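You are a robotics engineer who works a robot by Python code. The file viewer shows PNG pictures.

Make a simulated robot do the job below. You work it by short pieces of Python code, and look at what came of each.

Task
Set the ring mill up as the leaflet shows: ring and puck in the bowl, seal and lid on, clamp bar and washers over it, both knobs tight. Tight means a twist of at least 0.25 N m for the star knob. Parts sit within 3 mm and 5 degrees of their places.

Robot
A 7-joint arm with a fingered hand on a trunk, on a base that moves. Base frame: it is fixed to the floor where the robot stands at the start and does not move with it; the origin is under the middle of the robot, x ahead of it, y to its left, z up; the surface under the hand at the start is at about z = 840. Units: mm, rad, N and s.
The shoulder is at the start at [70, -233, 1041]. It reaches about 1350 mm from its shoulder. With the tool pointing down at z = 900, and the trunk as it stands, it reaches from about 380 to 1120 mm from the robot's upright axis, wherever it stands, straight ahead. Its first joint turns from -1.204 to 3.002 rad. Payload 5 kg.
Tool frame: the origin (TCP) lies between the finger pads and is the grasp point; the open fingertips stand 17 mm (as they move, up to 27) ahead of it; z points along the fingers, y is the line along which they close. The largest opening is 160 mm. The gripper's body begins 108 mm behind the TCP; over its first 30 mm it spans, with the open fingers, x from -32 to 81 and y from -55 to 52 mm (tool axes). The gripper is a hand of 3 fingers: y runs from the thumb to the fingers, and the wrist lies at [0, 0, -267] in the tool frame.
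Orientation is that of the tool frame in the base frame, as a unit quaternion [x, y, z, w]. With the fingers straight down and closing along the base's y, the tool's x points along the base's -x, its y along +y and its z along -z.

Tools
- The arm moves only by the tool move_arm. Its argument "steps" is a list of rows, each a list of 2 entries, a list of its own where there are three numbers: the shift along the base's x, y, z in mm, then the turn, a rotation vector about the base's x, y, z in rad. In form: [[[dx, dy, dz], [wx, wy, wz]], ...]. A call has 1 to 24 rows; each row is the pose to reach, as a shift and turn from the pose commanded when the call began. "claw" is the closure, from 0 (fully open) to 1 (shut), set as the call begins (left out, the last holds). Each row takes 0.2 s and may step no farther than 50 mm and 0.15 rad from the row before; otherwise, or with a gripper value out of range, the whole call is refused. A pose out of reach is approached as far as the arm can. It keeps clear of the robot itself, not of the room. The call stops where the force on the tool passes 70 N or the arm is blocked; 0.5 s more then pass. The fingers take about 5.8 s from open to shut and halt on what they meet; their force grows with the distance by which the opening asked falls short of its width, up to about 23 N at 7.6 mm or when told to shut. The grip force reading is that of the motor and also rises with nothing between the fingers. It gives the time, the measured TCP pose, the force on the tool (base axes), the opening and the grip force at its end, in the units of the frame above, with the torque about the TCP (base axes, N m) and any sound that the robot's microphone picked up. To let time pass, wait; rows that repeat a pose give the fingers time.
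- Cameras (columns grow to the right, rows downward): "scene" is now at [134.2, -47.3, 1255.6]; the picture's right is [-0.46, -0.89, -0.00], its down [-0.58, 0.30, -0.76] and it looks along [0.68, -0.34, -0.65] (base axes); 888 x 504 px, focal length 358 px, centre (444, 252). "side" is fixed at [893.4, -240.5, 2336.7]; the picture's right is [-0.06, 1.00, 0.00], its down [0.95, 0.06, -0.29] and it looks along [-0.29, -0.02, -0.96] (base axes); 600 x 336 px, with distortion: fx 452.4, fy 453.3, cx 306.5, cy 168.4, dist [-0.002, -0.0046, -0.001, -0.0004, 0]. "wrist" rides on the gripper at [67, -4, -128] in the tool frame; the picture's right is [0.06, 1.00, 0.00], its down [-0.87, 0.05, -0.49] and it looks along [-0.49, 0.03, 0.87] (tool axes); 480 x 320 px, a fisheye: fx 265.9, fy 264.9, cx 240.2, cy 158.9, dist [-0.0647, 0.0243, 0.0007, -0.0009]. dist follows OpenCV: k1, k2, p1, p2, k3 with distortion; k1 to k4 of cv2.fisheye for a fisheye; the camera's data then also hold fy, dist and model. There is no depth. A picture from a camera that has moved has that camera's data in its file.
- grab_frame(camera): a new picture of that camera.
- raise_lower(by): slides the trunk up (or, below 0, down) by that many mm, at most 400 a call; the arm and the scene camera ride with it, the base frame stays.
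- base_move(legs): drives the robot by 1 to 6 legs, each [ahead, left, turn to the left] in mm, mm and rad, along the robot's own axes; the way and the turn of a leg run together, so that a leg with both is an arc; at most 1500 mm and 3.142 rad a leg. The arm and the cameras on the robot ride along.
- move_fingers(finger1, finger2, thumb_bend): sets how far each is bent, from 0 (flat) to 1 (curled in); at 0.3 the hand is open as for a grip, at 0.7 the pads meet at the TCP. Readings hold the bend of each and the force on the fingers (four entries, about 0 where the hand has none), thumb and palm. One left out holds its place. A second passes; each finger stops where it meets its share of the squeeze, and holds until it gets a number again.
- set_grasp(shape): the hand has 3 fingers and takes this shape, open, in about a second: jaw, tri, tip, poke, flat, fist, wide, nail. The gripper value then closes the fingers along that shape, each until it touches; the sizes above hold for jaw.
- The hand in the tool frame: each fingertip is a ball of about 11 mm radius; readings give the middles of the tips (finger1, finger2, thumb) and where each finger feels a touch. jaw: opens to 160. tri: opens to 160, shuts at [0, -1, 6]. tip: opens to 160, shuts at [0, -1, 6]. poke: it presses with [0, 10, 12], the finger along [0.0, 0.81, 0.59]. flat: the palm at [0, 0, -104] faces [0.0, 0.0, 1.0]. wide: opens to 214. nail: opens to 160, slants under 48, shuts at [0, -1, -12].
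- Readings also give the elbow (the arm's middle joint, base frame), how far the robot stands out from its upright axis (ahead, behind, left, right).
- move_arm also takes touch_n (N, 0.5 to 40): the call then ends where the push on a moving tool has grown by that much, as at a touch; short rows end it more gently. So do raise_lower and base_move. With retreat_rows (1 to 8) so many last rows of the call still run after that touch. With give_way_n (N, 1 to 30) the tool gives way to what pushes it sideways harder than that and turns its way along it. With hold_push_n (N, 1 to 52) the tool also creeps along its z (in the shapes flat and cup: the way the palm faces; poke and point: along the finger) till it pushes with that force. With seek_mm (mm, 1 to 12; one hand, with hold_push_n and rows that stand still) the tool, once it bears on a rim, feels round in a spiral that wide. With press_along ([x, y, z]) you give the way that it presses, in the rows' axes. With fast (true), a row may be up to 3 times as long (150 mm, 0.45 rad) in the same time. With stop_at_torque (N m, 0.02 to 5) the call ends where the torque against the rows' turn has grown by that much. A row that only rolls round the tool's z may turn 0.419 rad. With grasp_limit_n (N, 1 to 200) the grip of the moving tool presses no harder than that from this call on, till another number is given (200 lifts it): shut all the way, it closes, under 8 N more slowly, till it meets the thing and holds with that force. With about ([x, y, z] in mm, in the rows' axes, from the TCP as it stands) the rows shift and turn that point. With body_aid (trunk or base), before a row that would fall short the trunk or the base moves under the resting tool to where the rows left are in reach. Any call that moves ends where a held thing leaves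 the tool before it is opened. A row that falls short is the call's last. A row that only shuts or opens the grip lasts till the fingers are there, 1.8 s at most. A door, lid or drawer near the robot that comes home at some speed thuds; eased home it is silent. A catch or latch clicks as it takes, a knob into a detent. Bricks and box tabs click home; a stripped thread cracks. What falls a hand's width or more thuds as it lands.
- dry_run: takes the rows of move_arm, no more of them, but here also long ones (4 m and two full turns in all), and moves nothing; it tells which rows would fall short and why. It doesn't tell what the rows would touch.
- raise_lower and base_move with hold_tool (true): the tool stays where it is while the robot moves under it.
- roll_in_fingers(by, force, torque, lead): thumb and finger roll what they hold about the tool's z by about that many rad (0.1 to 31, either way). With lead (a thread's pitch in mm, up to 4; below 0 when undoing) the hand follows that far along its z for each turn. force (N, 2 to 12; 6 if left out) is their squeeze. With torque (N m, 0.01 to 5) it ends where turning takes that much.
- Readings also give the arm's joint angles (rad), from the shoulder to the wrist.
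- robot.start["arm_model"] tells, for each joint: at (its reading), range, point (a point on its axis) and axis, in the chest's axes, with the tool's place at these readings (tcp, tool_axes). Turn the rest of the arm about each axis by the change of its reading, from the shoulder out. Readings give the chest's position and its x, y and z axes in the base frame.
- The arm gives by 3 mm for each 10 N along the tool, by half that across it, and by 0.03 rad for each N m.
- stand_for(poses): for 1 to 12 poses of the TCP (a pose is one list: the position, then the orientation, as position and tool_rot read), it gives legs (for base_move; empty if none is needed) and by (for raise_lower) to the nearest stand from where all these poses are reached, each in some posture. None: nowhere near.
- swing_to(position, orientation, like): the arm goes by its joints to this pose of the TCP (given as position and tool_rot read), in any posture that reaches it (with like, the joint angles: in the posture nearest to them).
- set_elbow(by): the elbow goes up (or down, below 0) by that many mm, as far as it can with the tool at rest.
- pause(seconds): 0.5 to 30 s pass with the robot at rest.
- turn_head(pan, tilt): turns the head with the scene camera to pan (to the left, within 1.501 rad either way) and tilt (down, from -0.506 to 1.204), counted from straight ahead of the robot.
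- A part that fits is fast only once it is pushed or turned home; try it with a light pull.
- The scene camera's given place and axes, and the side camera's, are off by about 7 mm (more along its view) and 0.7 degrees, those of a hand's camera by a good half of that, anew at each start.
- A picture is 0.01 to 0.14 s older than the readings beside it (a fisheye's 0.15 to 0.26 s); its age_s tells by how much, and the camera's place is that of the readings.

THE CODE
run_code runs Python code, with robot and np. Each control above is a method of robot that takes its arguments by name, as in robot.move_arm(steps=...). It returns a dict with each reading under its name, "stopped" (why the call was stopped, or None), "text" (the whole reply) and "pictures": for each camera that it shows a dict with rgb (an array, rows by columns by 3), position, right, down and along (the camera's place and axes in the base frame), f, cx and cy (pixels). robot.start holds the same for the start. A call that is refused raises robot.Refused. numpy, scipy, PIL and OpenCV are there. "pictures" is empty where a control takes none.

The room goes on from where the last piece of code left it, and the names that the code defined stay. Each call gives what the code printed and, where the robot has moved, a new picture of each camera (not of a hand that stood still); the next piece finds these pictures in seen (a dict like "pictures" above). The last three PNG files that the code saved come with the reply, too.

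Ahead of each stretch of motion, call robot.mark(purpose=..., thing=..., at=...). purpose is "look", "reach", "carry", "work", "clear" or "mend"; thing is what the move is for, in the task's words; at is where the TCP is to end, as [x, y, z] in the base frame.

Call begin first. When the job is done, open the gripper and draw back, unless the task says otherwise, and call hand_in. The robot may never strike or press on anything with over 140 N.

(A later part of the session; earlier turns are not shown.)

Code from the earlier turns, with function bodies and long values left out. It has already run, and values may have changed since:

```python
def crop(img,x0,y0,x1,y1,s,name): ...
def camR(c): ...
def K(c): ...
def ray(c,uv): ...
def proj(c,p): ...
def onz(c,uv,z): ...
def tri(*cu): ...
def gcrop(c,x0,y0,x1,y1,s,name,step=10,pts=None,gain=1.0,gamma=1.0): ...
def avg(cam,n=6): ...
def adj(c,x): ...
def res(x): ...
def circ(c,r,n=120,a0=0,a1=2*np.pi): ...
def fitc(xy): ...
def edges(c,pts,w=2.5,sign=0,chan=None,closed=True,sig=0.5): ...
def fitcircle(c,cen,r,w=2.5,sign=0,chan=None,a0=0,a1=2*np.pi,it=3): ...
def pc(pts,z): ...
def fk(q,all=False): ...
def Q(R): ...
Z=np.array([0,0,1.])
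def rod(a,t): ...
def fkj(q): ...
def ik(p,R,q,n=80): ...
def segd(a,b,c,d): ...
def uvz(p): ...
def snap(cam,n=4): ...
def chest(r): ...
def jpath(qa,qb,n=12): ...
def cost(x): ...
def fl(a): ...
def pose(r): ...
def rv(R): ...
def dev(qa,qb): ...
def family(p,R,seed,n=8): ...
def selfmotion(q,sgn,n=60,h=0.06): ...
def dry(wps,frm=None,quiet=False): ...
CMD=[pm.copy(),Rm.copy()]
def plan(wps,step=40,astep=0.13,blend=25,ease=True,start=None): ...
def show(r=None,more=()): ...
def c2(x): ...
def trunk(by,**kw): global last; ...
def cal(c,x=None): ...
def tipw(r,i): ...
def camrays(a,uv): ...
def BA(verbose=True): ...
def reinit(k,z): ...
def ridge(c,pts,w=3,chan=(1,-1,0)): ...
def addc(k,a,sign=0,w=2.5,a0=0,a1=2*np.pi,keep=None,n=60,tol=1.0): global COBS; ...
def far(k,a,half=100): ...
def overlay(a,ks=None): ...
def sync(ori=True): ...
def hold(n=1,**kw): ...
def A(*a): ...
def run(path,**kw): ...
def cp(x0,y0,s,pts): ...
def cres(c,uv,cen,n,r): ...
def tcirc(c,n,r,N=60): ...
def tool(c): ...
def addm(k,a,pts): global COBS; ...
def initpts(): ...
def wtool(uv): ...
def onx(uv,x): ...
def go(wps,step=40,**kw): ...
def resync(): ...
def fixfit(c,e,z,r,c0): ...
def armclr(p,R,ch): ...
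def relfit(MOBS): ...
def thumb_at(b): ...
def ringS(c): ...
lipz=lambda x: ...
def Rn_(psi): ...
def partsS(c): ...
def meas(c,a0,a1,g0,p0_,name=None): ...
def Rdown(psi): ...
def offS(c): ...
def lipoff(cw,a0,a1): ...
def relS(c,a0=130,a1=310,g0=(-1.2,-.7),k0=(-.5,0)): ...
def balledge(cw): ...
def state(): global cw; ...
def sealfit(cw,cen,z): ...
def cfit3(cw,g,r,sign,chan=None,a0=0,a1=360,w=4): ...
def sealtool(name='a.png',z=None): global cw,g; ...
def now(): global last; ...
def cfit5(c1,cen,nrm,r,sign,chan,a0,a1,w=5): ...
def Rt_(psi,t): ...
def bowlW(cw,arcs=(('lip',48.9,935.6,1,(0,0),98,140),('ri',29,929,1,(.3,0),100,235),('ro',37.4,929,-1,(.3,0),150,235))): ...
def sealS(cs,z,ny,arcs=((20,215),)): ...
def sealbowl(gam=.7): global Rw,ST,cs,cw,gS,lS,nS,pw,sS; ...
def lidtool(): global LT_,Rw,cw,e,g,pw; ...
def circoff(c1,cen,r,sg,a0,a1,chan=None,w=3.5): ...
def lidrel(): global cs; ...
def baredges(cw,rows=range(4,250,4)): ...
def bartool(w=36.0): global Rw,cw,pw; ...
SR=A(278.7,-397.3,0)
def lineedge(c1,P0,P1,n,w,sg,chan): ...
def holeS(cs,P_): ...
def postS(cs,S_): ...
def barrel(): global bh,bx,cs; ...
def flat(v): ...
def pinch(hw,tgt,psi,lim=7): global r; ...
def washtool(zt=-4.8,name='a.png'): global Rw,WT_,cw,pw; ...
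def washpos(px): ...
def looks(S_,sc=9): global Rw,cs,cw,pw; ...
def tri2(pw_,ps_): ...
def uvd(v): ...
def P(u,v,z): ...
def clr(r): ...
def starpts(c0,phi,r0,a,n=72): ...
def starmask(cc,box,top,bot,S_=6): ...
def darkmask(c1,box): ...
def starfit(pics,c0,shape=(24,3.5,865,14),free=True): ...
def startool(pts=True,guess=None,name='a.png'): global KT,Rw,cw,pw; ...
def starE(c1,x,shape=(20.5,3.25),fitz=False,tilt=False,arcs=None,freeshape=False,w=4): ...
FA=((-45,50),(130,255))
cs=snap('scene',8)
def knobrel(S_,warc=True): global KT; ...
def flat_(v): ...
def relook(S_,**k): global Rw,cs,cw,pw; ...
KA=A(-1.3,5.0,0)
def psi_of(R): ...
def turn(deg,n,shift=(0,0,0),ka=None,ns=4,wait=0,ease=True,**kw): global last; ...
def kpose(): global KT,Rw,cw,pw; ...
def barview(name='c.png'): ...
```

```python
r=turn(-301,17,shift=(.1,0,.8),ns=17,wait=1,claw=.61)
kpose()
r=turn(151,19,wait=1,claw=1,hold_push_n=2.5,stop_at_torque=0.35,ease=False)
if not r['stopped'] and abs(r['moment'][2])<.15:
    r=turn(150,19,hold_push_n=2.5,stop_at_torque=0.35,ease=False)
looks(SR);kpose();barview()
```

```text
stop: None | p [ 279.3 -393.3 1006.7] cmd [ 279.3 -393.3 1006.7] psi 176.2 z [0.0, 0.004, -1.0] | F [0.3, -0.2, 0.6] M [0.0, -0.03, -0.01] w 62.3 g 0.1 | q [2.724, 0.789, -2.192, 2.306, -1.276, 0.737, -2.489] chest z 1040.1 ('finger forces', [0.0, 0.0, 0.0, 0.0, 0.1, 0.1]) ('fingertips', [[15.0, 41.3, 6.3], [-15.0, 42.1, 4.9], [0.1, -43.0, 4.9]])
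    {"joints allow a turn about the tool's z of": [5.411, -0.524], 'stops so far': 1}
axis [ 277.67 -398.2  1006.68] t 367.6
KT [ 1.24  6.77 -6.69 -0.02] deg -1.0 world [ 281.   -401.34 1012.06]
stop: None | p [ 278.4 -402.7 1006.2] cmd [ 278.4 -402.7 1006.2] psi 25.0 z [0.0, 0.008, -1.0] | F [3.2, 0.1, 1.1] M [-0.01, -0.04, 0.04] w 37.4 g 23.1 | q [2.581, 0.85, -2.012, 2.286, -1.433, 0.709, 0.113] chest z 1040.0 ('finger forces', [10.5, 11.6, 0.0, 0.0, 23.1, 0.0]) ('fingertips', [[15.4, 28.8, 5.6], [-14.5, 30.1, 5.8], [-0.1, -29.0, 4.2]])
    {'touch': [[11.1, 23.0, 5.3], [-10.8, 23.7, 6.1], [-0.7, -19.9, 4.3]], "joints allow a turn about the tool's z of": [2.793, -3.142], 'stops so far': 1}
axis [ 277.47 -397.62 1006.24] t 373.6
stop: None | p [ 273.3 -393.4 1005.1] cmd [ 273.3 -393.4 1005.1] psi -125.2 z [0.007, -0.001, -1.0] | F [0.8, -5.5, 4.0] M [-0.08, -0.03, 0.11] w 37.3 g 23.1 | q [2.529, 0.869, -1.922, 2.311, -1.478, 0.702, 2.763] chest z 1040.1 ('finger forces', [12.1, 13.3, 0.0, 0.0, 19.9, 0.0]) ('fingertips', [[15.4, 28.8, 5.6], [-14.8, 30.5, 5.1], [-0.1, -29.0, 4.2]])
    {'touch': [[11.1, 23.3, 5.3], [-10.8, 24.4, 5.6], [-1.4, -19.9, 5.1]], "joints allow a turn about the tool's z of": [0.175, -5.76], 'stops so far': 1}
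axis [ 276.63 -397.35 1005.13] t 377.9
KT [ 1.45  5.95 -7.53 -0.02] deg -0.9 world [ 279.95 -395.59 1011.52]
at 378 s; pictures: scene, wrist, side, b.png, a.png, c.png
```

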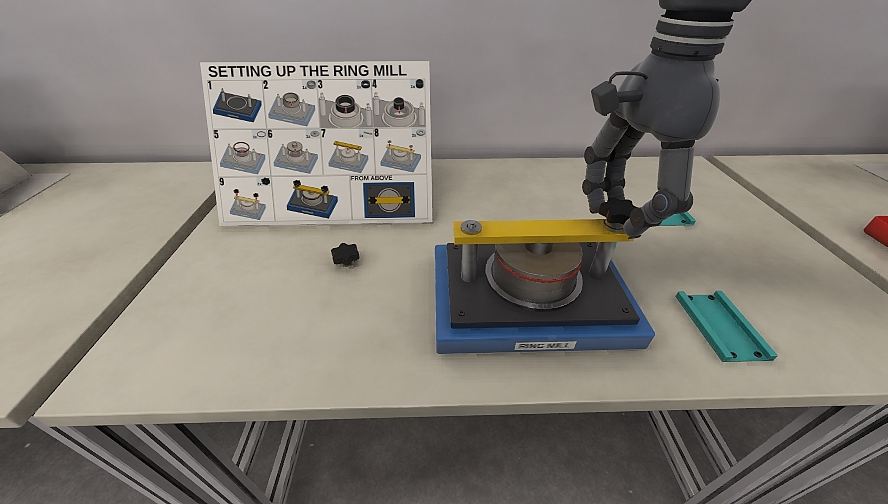

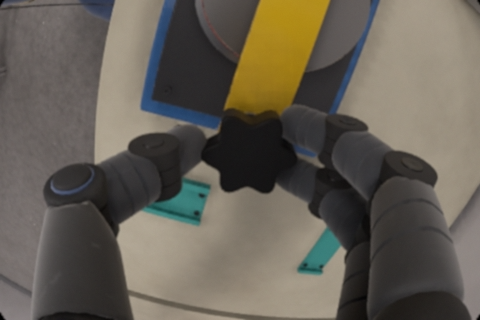

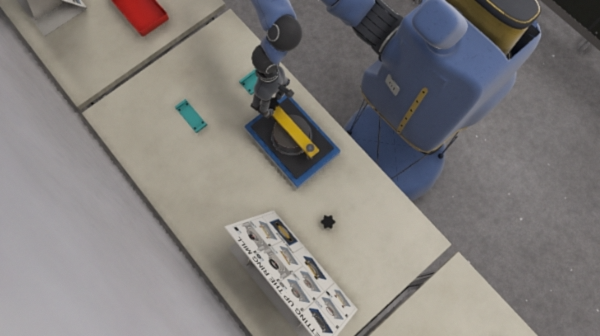

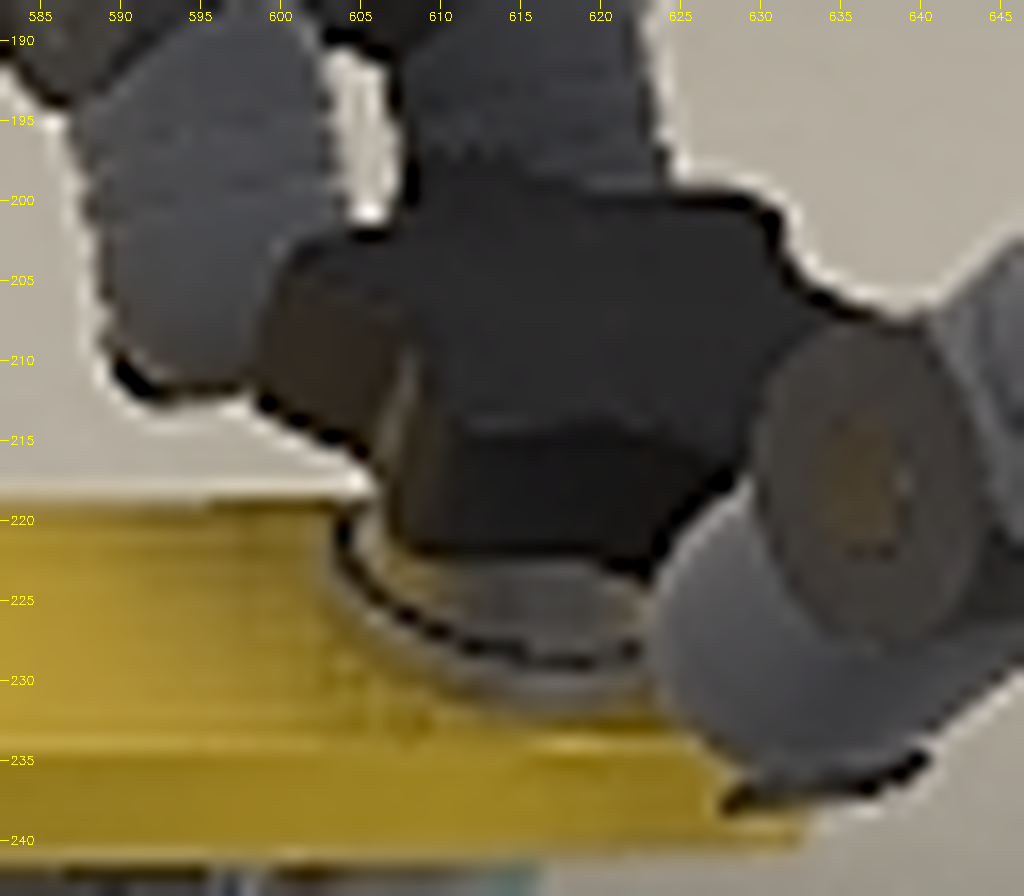

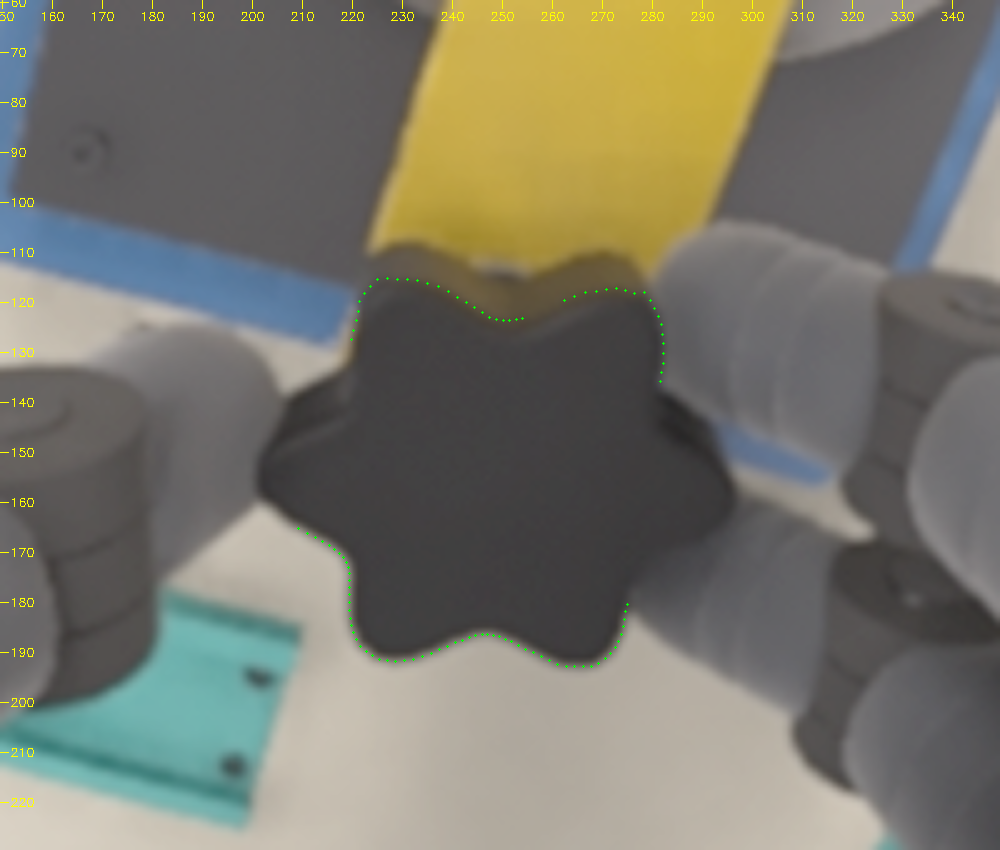

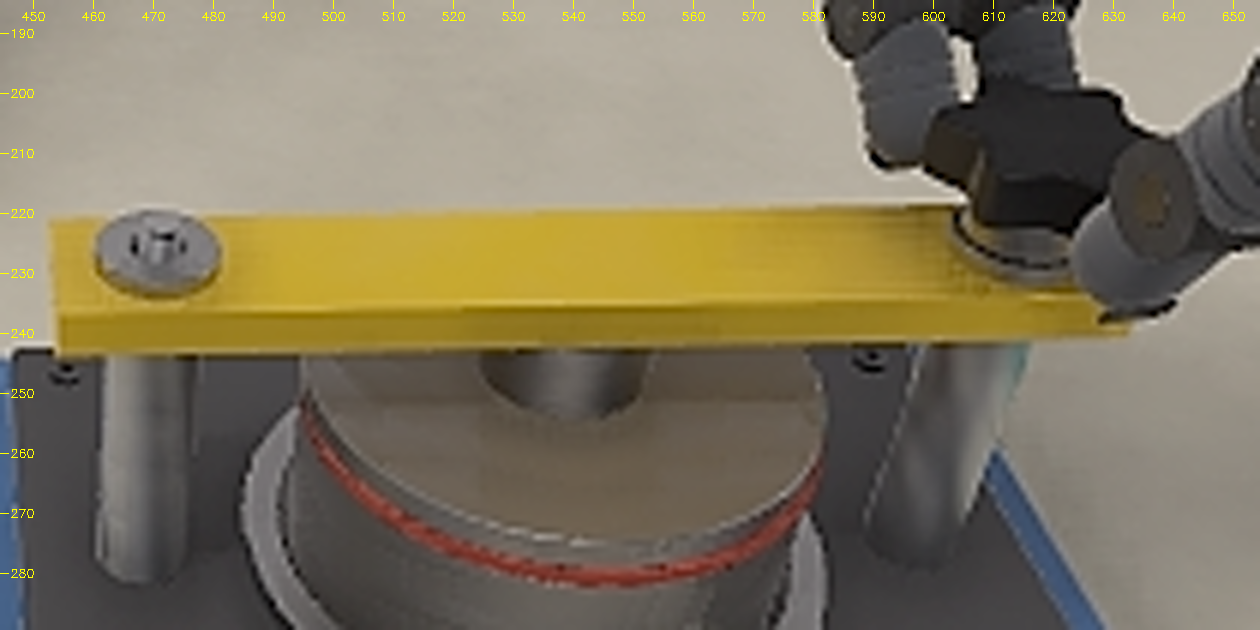

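```python
r=turn(-180,11,shift=(.1,-.3,1.2),ns=11,wait=1,claw=.61)
kpose()
r=turn(90,22,wait=1,claw=1,stop_at_torque=0.38,ease=False)
def tq(r):
    p,R=pose(r);ab=R@KA/1000;return r['moment'][2]-np.cross(ab,r['contact_force'])[2]
print('torque',tq(r));print(r['text'][:200])
looks(SR);kpose();barview()
```

```text
stop: None | p [ 282.2 -401.5 1006. ] cmd [ 282.2 -401.5 1006. ] psi 55.2 z [-0.006, -0.001, -1.0] | F [0.3, 0.0, -0.4] M [0.01, 0.03, 0.01] w 62.0 g 0.0 | q [2.698, 0.792, -2.178, 2.29, -1.304, 0.726, -0.4] chest z 1040.2 ('finger forces', [0.0, 0.1, 0.1, 0.0, 0.0, 0.0]) ('fingertips', [[15.1, 42.5, 7.3], [-14.5, 41.8, 6.6], [-0.4, -42.9, 5.4]])
    {"joints allow a turn about the tool's z of": [3.316, -2.618], 'stops so far': 1}
axis [ 278.84 -397.58 1006.02] t 382.4
KT [ 0.77  6.52 -7.49 -0.03] deg -1.7 world [ 276.46 -398.35 1012.38]
stop: stopped in row 18: the torque grew by the amount asked; the commanded pose is now the measured one | p [ 273.3 -401.7 1003.8] cmd [ 273.3 -401.7 1003.8] psi -11.0 z [-0.007, 0.009, -1.0] | F [-1.5, 2.1, 0.0] M [-0.01, 0.02, 0.09] w 35.5 g 23.1 | q [2.672, 0.824, -2.136, 2.295, -1.346, 0.728, 0.747] chest z 1039.9 ('finger forces', [10.0, 11.7, 0.0, 0.1, 17.8, 0.0]) ('fingertips', [[15.4, 27.1, 5.9], [-15.6, 31.4, 6.7], [-0.1, -26.9, 4.1]])
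    {'touch': [[9.5, 21.1, 6.9], [-11.9, 23.9, 6.4], [-2.5, -18.8, 3.5]], "joints allow a turn about the tool's z of": [2.269, -3.665], 'stops so far': 1, 'stopped in row 18': 'the torque grew by the amount asked; the commanded pose is now the measured one'}
axis [ 275.53 -397.04 1003.82] t 388.6
torque 0.07832404511079555
t: 388.6
position: [273.3, -401.7, 1003.8]
tool_rot: [0.096, 0.995, 0.004, -0.004]
contact_force: [-1.5, 2.1, 0.0]
moment: [-0.01, 0.02, 0.09]
width: 35.5
grasp_force: 23.1
shape: jaw
bend: [0.62, 0.6
KT [  3.02   5.63 -11.84  -0.04] deg -2.4 world [ 272.71 -396.23 1016.88]
at 389 s; pictures: scene, wrist, side, b.png, a.png, c.png
```

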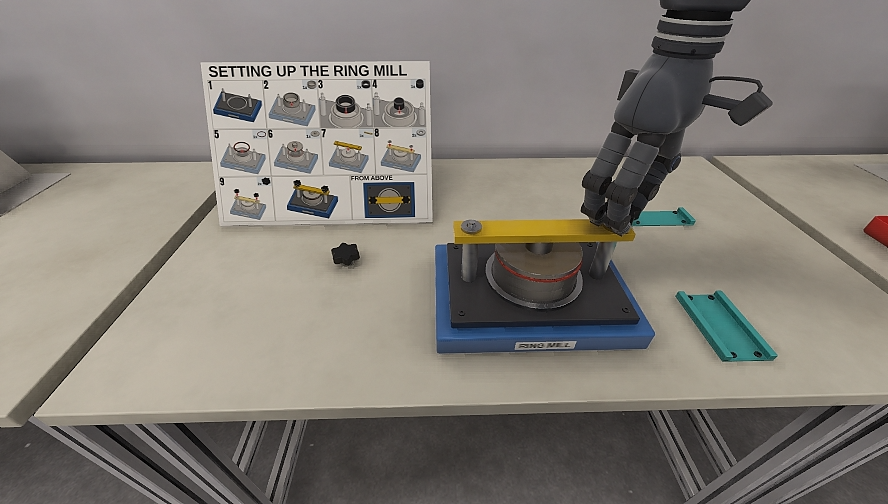

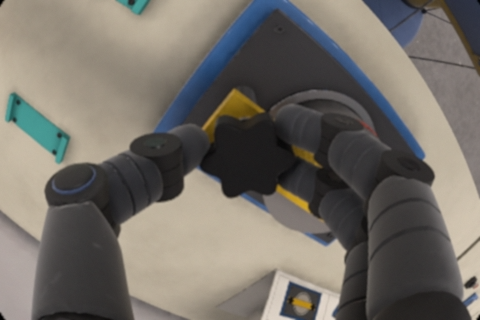

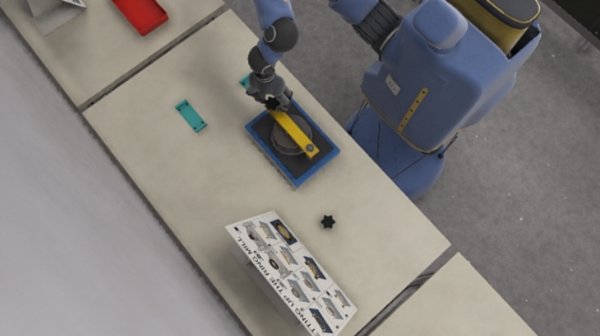

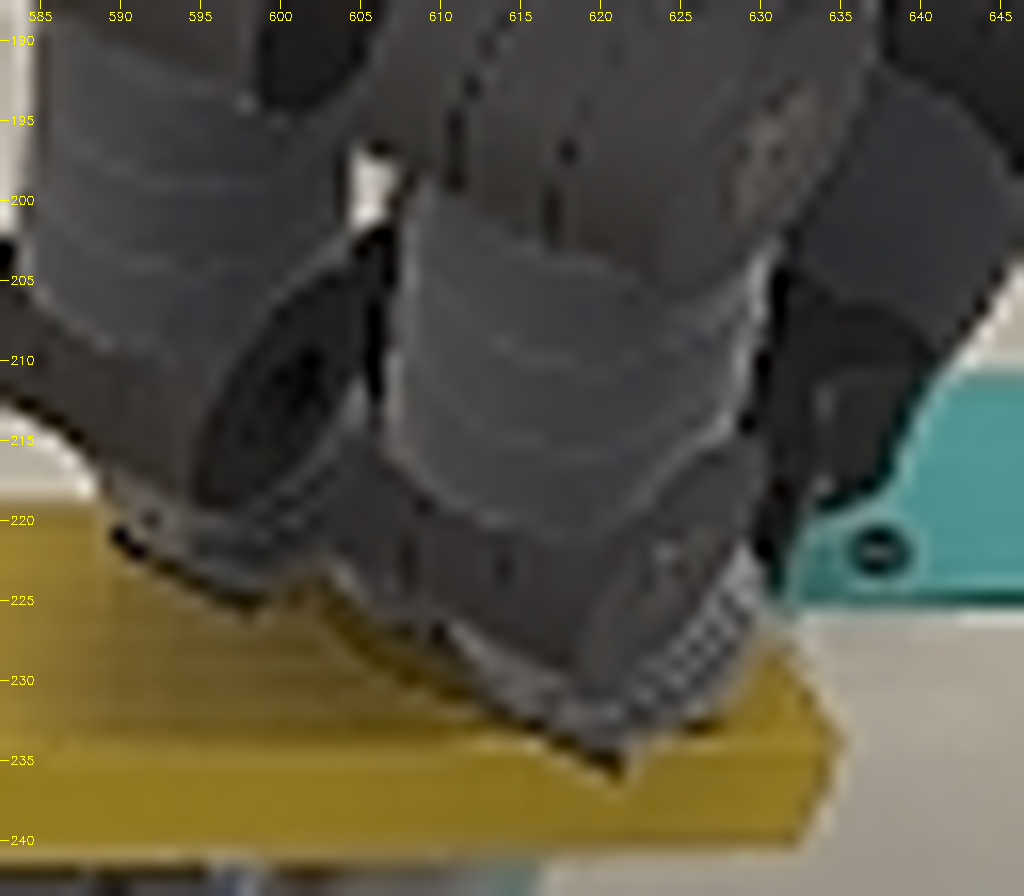

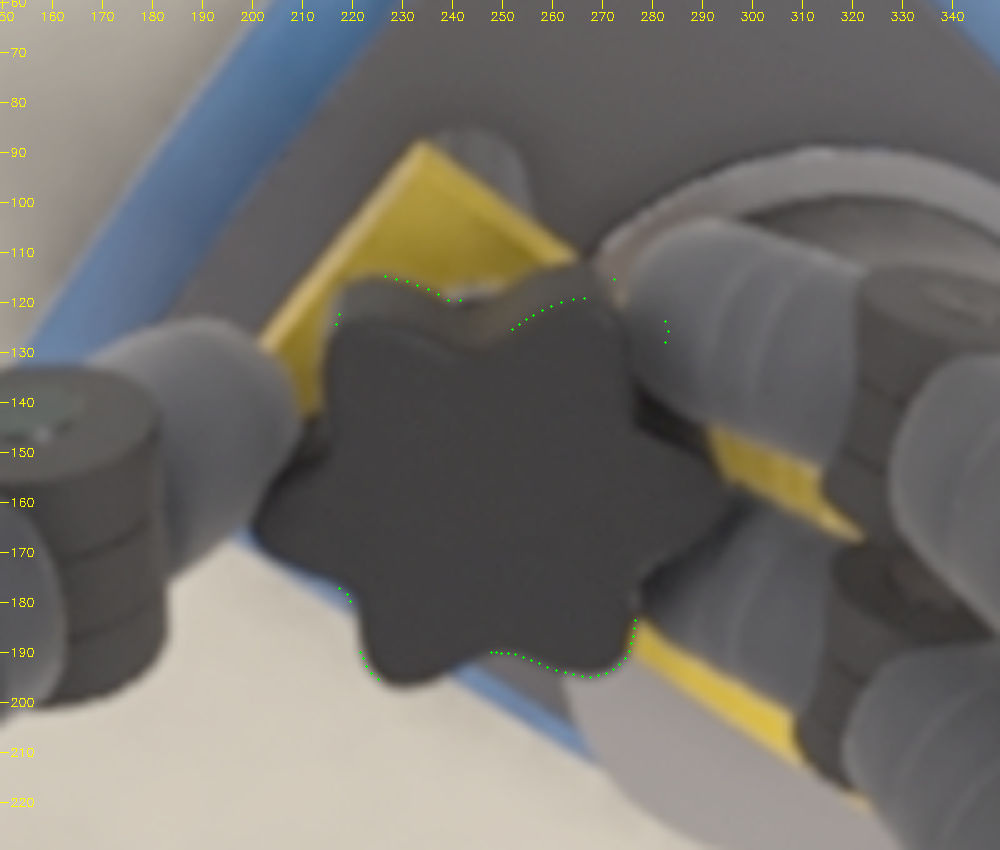

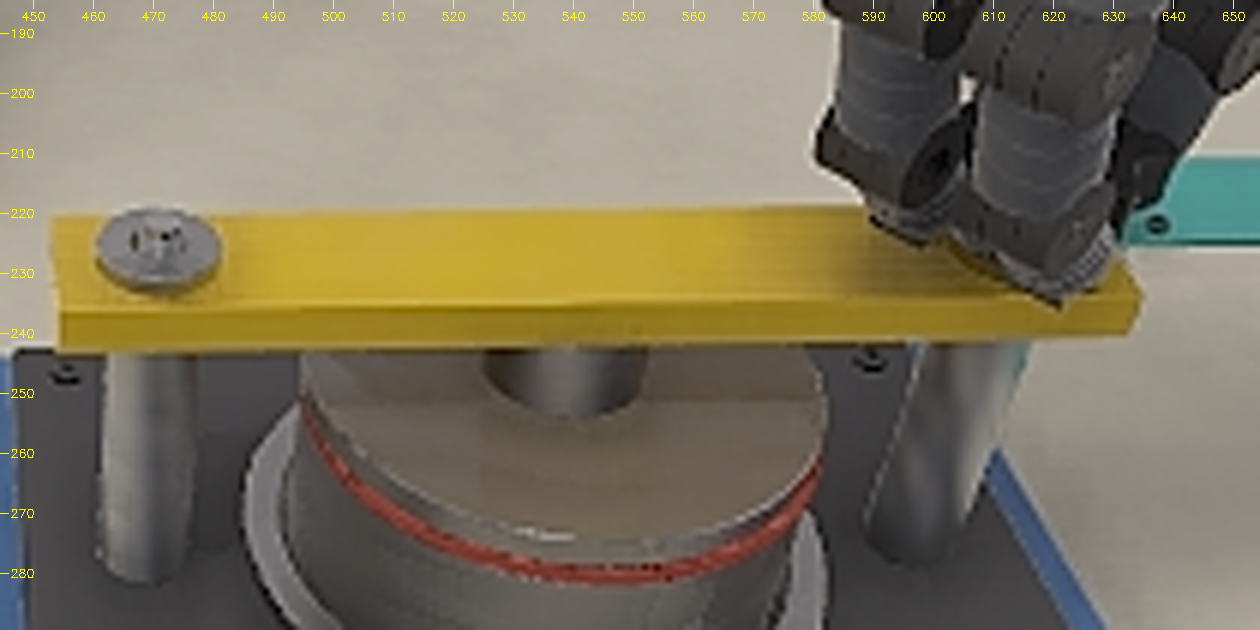

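```python
r=turn(4,3,ease=False,stop_at_torque=.5)
print('torque',tq(r))
looks(SR)
```

```text
stop: None | p [ 273.4 -400.3 1005.6] cmd [ 273.4 -400.3 1005.6] psi -15.1 z [-0.001, 0.004, -1.0] | F [-0.5, 1.9, -0.8] M [0.03, -0.01, 0.32] w 34.6 g 23.2 | q [2.67, 0.826, -2.129, 2.3, -1.349, 0.724, 0.819] chest z 1039.8 ('finger forces', [9.8, 11.3, 0.0, 0.1, 15.4, 0.0]) ('fingertips', [[15.6, 26.1, 5.9], [-14.6, 30.8, 6.5], [-0.1, -26.9, 4.1]])
    {'touch': [[9.7, 20.2, 6.1], [-13.3, 24.2, 6.0], [-3.3, -19.2, 4.3]], "joints allow a turn about the tool's z of": [2.094, -3.84], 'stops so far': 1}
axis [ 275.95 -395.81 1005.62] t 389.6
torque 0.31290112994084546
at 390 s; pictures: scene, wrist, side, b.png, a.png
```

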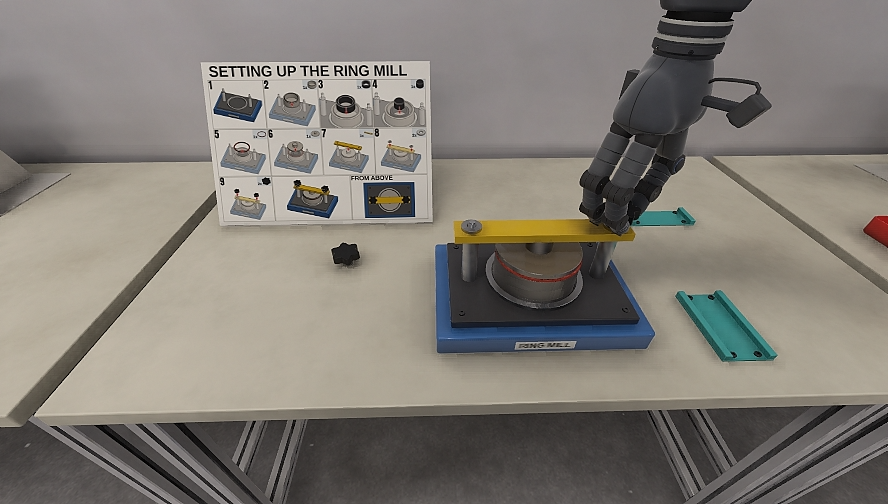

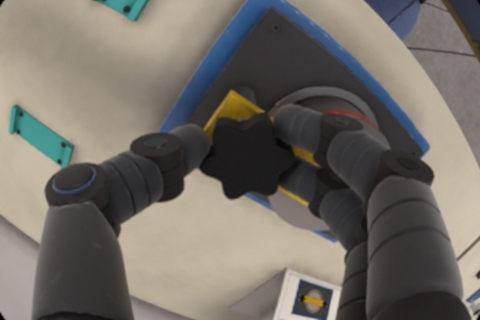

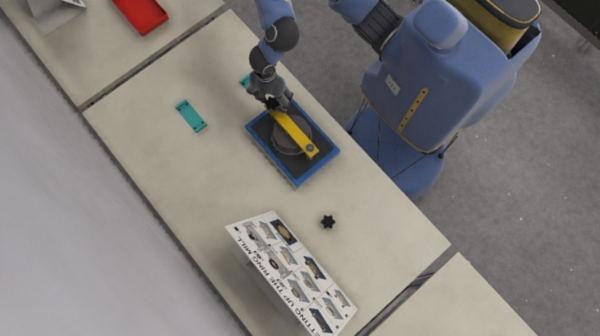

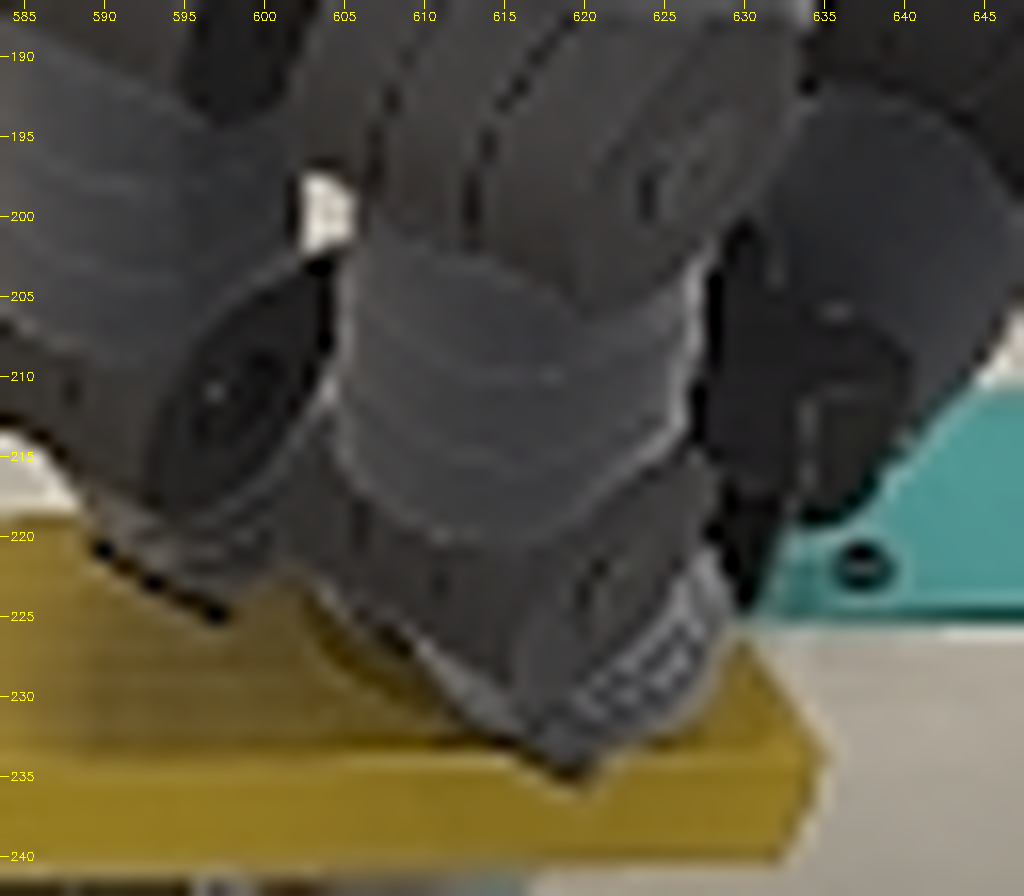

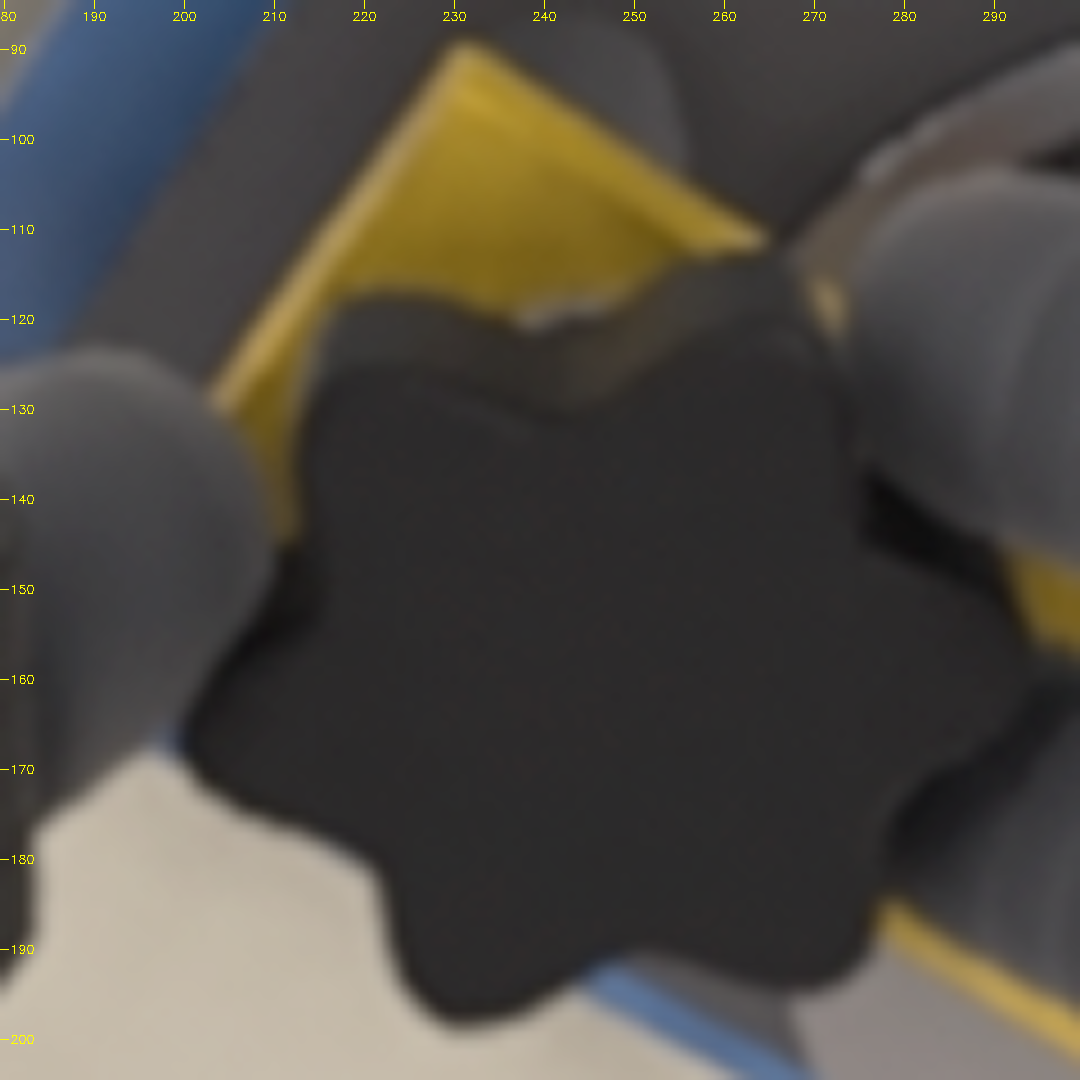

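```python
r=turn(14,6,ease=False,stop_at_torque=.16)
print('torque',tq(r))
looks(SR)
```

```text
stop: stopped in row 5: the torque grew by the amount asked; the commanded pose is now the measured one | p [ 270.9 -398.9 1003.4] cmd [ 270.9 -398.9 1003.4] psi -22.7 z [-0.006, 0.011, -1.0] | F [-1.8, 1.7, -0.4] M [-0.02, 0.02, 0.24] w 35.2 g 22.8 | q [2.669, 0.826, -2.131, 2.299, -1.349, 0.731, 0.953] chest z 1040.2 ('finger forces', [8.3, 12.9, 0.1, 0.2, 17.9, 0.0]) ('fingertips', [[15.2, 24.5, 5.5], [-14.6, 30.8, 6.5], [-0.1, -26.9, 4.1]])
    {'touch': [[9.5, 19.8, 6.4], [-13.3, 24.1, 5.9], [-2.1, -18.2, 3.8]], "joints allow a turn about the tool's z of": [1.92, -3.84], 'stops so far': 1, 'stopped in row 5': 'the torque grew by the amount asked; the commanded pose is now the measured one'}
axis [ 274.03 -394.79 1003.43] t 391.4
torque 0.2272805536152114
at 391 s; pictures: scene, wrist, side, b.png, a.png
```

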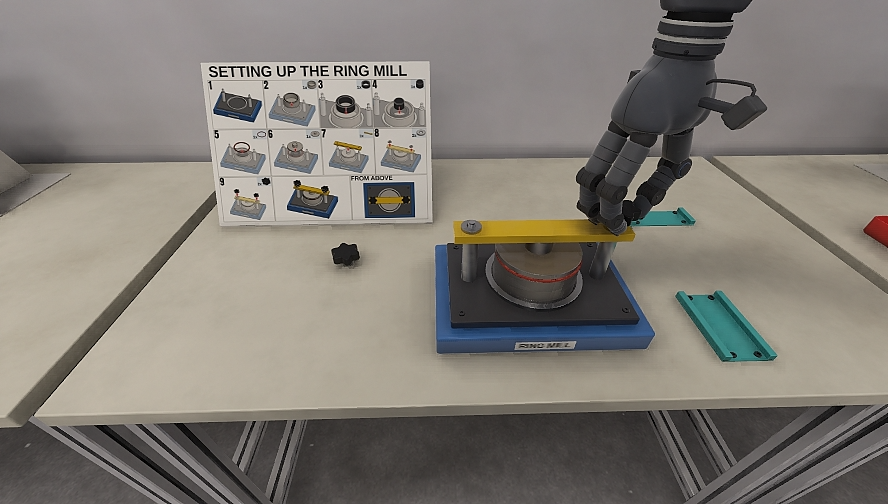

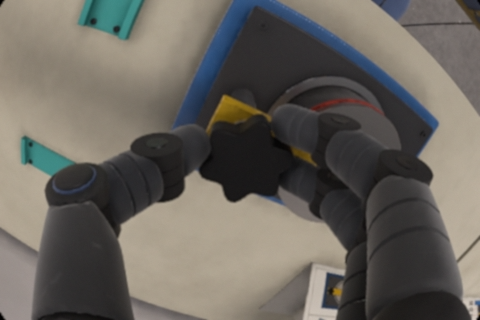

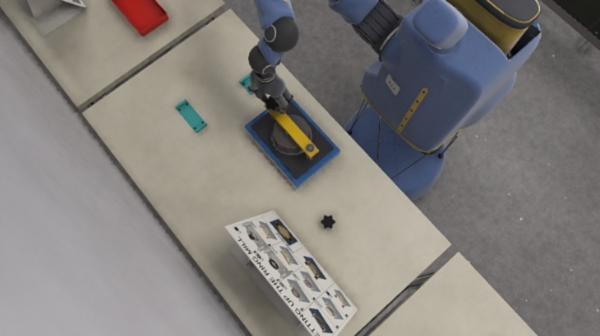

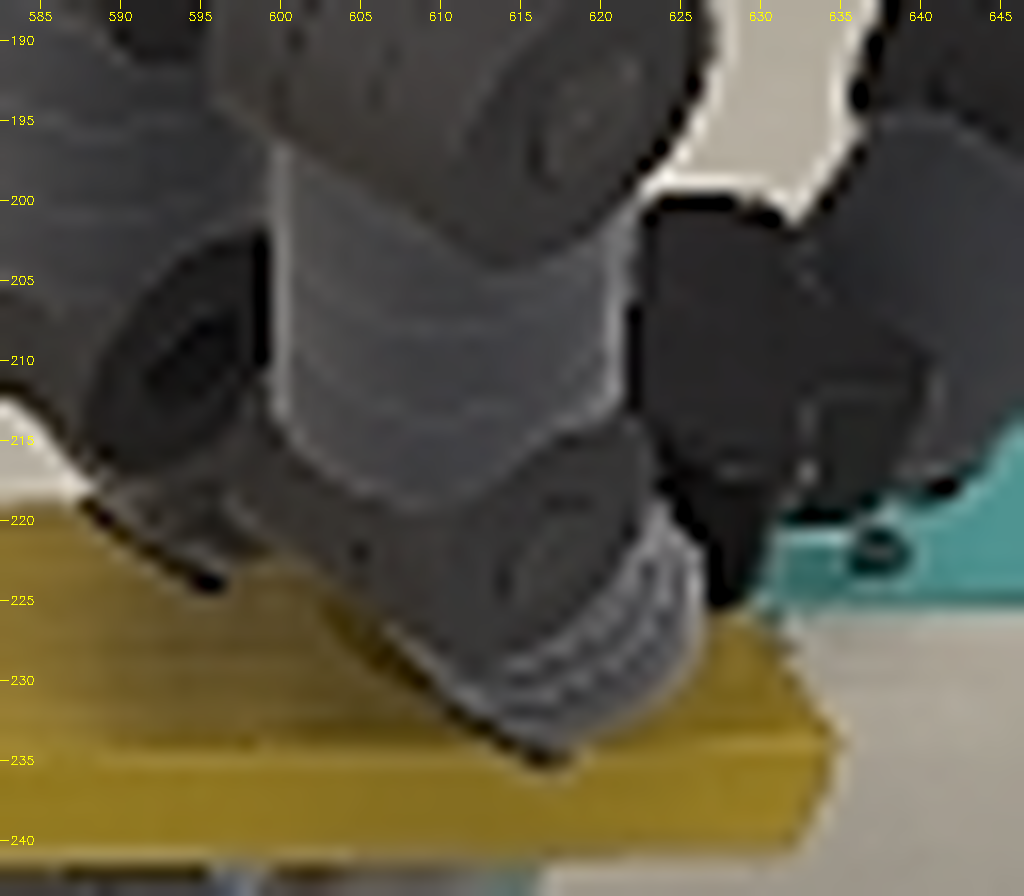

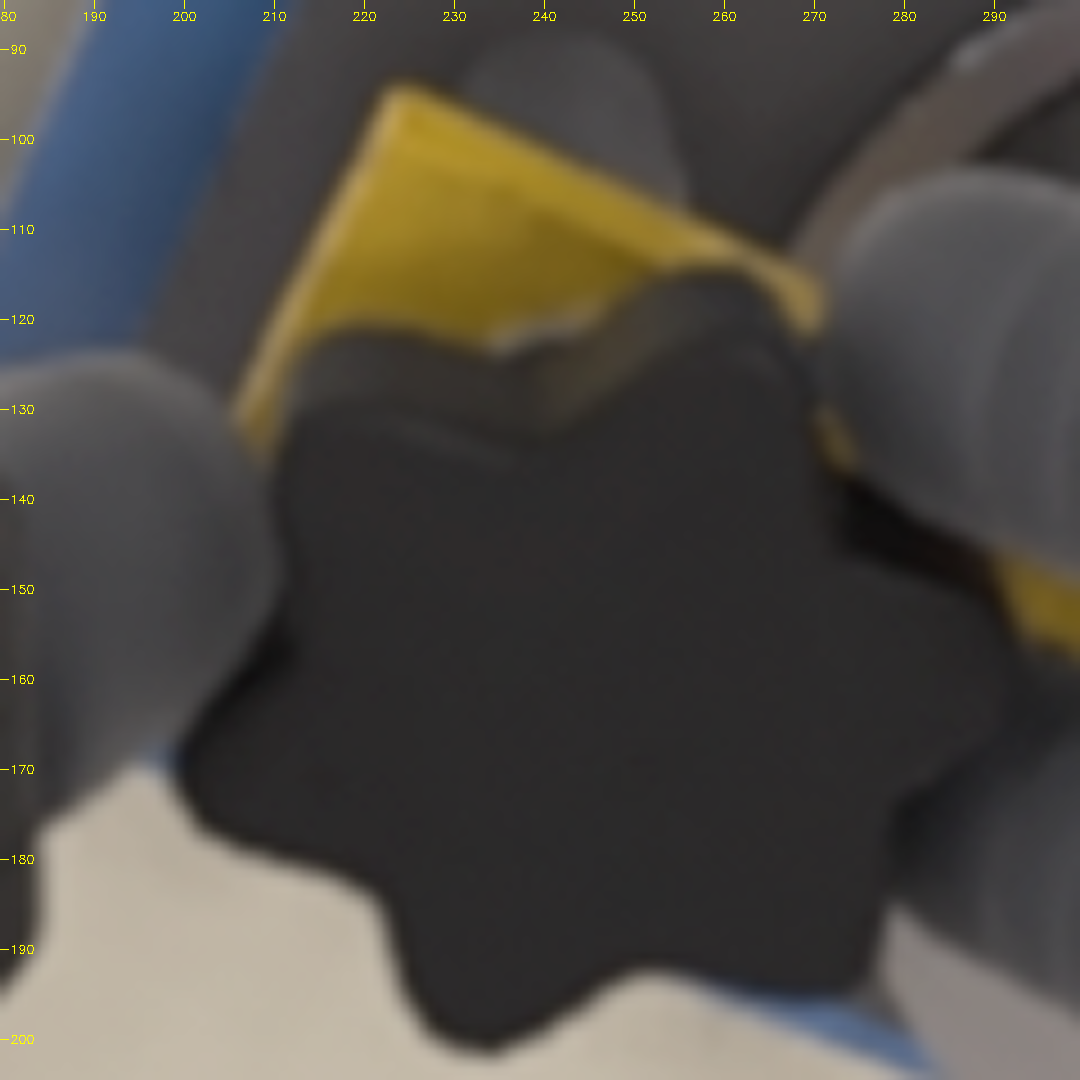

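```python
K1=A(626,-191.5,0)
resync()
for ps in (3,63):
    Rk=Rdown(ps);g=K1-Rk@A(0,4,0)
    wps=[(flat(CMD[0])+Z*1062,CMD[1]),(flat(g)*.72+flat(CMD[0])*.28+Z*1058,Rdown(-22+(ps+22)*.8)),(flat(g)+Z*960,Rk),(flat(g)+Z*905,Rk)]
    path=plan(wps,step=40,blend=18);print(len(path));dry(path[:24])
    print(np.array([p for p,_ in path]).round(0))
print(FA)
```

```text
16
every row is in reach
[[ 272. -399. 1023.]
 [ 276. -397. 1051.]
 [ 300. -383. 1061.]
 [ 333. -364. 1061.]
 [ 366. -345. 1061.]
 [ 400. -326. 1060.]
 [ 433. -307. 1059.]
 [ 466. -287. 1059.]
 [ 500. -268. 1058.]
 [ 531. -250. 1051.]
 [ 557. -235. 1028.]
 [ 582. -221. 1003.]
 [ 608. -206.  978.]
 [ 624. -197.  948.]
 [ 626. -196.  920.]
 [ 626. -195.  905.]]
18
every row is in reach
[[ 272. -399. 1023.]
 [ 275. -398. 1051.]
 [ 294. -387. 1061.]
 [ 321. -371. 1061.]
 [ 348. -356. 1061.]
 [ 374. -340. 1060.]
 [ 401. -325. 1060.]
 [ 428. -309. 1060.]
 [ 455. -294. 1059.]
 [ 482. -278. 1059.]
 [ 509. -263. 1058.]
 [ 535. -248. 1050.]
 [ 561. -233. 1028.]
 [ 586. -218. 1003.]
 [ 611. -204.  978.]
 [ 628. -194.  948.]
 [ 630. -193.  920.]
 [ 630. -193.  905.]]
((-45, 50), (130, 255))
at 391 s; pictures: scene, wrist, side
```

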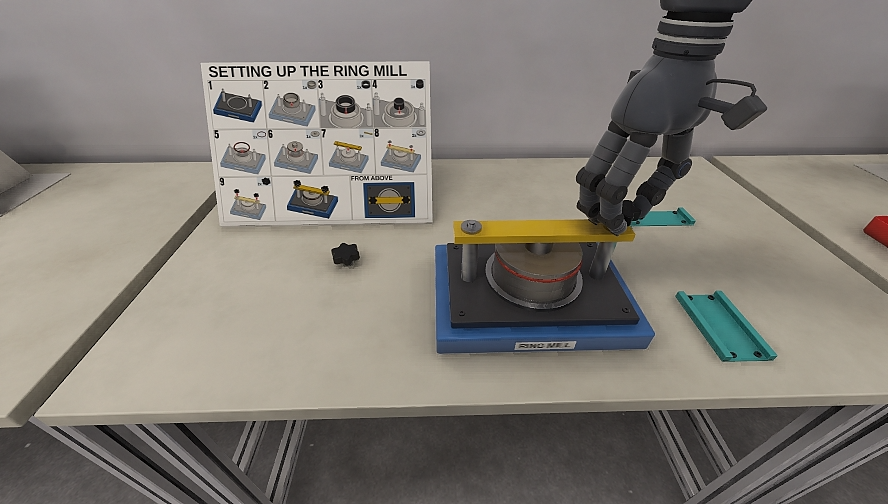

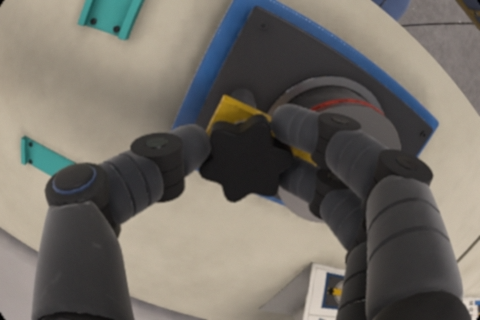

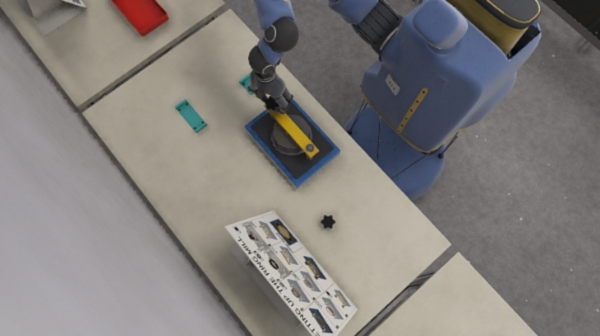

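```python
robot.mark(purpose='clear',thing='star knob',at=fl(flat(CMD[0])+Z*1050))
hold(1,claw=.61);show()
robot.mark(purpose='reach',thing='second star knob',at=fl(flat(g)+Z*863))
wps=[(flat(CMD[0])+Z*1058,CMD[1]),(flat(g)*.62+flat(CMD[0])*.38+Z*1045,Rdown(40)),(flat(g)+Z*950,Rk),(flat(g)+Z*905,Rk)]
r=run(plan(wps,step=40,blend=18));show()
cw=snap('wrist',6);cs=snap('scene',8);pw,Rw=tool(cw)
x,c=starfit([cw,cs],K1,(20.5,3.25,865.5,14),free=False);print(x,c,np.degrees(x[2]))
kt=Rw.T@(A(x[0],x[1],865.5)+x[7:10]-pw);print('tool',kt)
o=starE(cw,np.r_[kt,0],fitz=False,arcs=((-70,70),(110,250)));print(o[:4],pw+Rw@o[0][:3])
gcrop(cw,150,40,350,210,5,'a.png',pts=o[4],gamma=.6);barview()
```

```text
stop: None | p [ 271.1 -399.2 1003.4] cmd [ 271.68 -399.43 1003.51] psi -23.2 z [-0.01, 0.012, -1.0] | F [0.4, 1.4, -0.3] M [0.01, -0.03, -0.01] w 62.5 g 0.0 | q [2.67, 0.826, -2.131, 2.3, -1.349, 0.731, 0.962] chest z 1040.1
    {'mean force': [-0.78, 0.81, 0.5], "joints allow a turn about the tool's z of": [1.92, -3.84], 'stops so far': 1}
stop: None | p [ 633.  -192.8  905.4] cmd [ 629.56 -193.32  905.  ] psi 62.5 z [0.003, 0.002, -1.0] | F [0.5, 0.1, 0.3] M [0.0, -0.01, 0.01] w 62.5 g 0.0 | q [2.354, 0.098, -2.018, 1.901, -0.969, 0.618, -0.059] chest z 1038.8
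    {"joints allow a turn about the tool's z of": [3.142, -3.142], 'stops so far': 1}
[ 627.42 -193.68    0.58   20.5     3.25  865.5    14.      0.93   -1.95    1.76   -0.93    1.95    1.85] 140.47320732225953 33.030494358773545
tool [ 4.23  4.01 39.14]
(array([ 3.85,  4.11, 39.14, -0.01]), array([20.5 ,  3.25]), array([0., 0.]), np.float64(0.08624760070562976)) [ 628.44 -195.24  867.26]
at 396 s; pictures: scene, wrist, side, a.png, c.png
```

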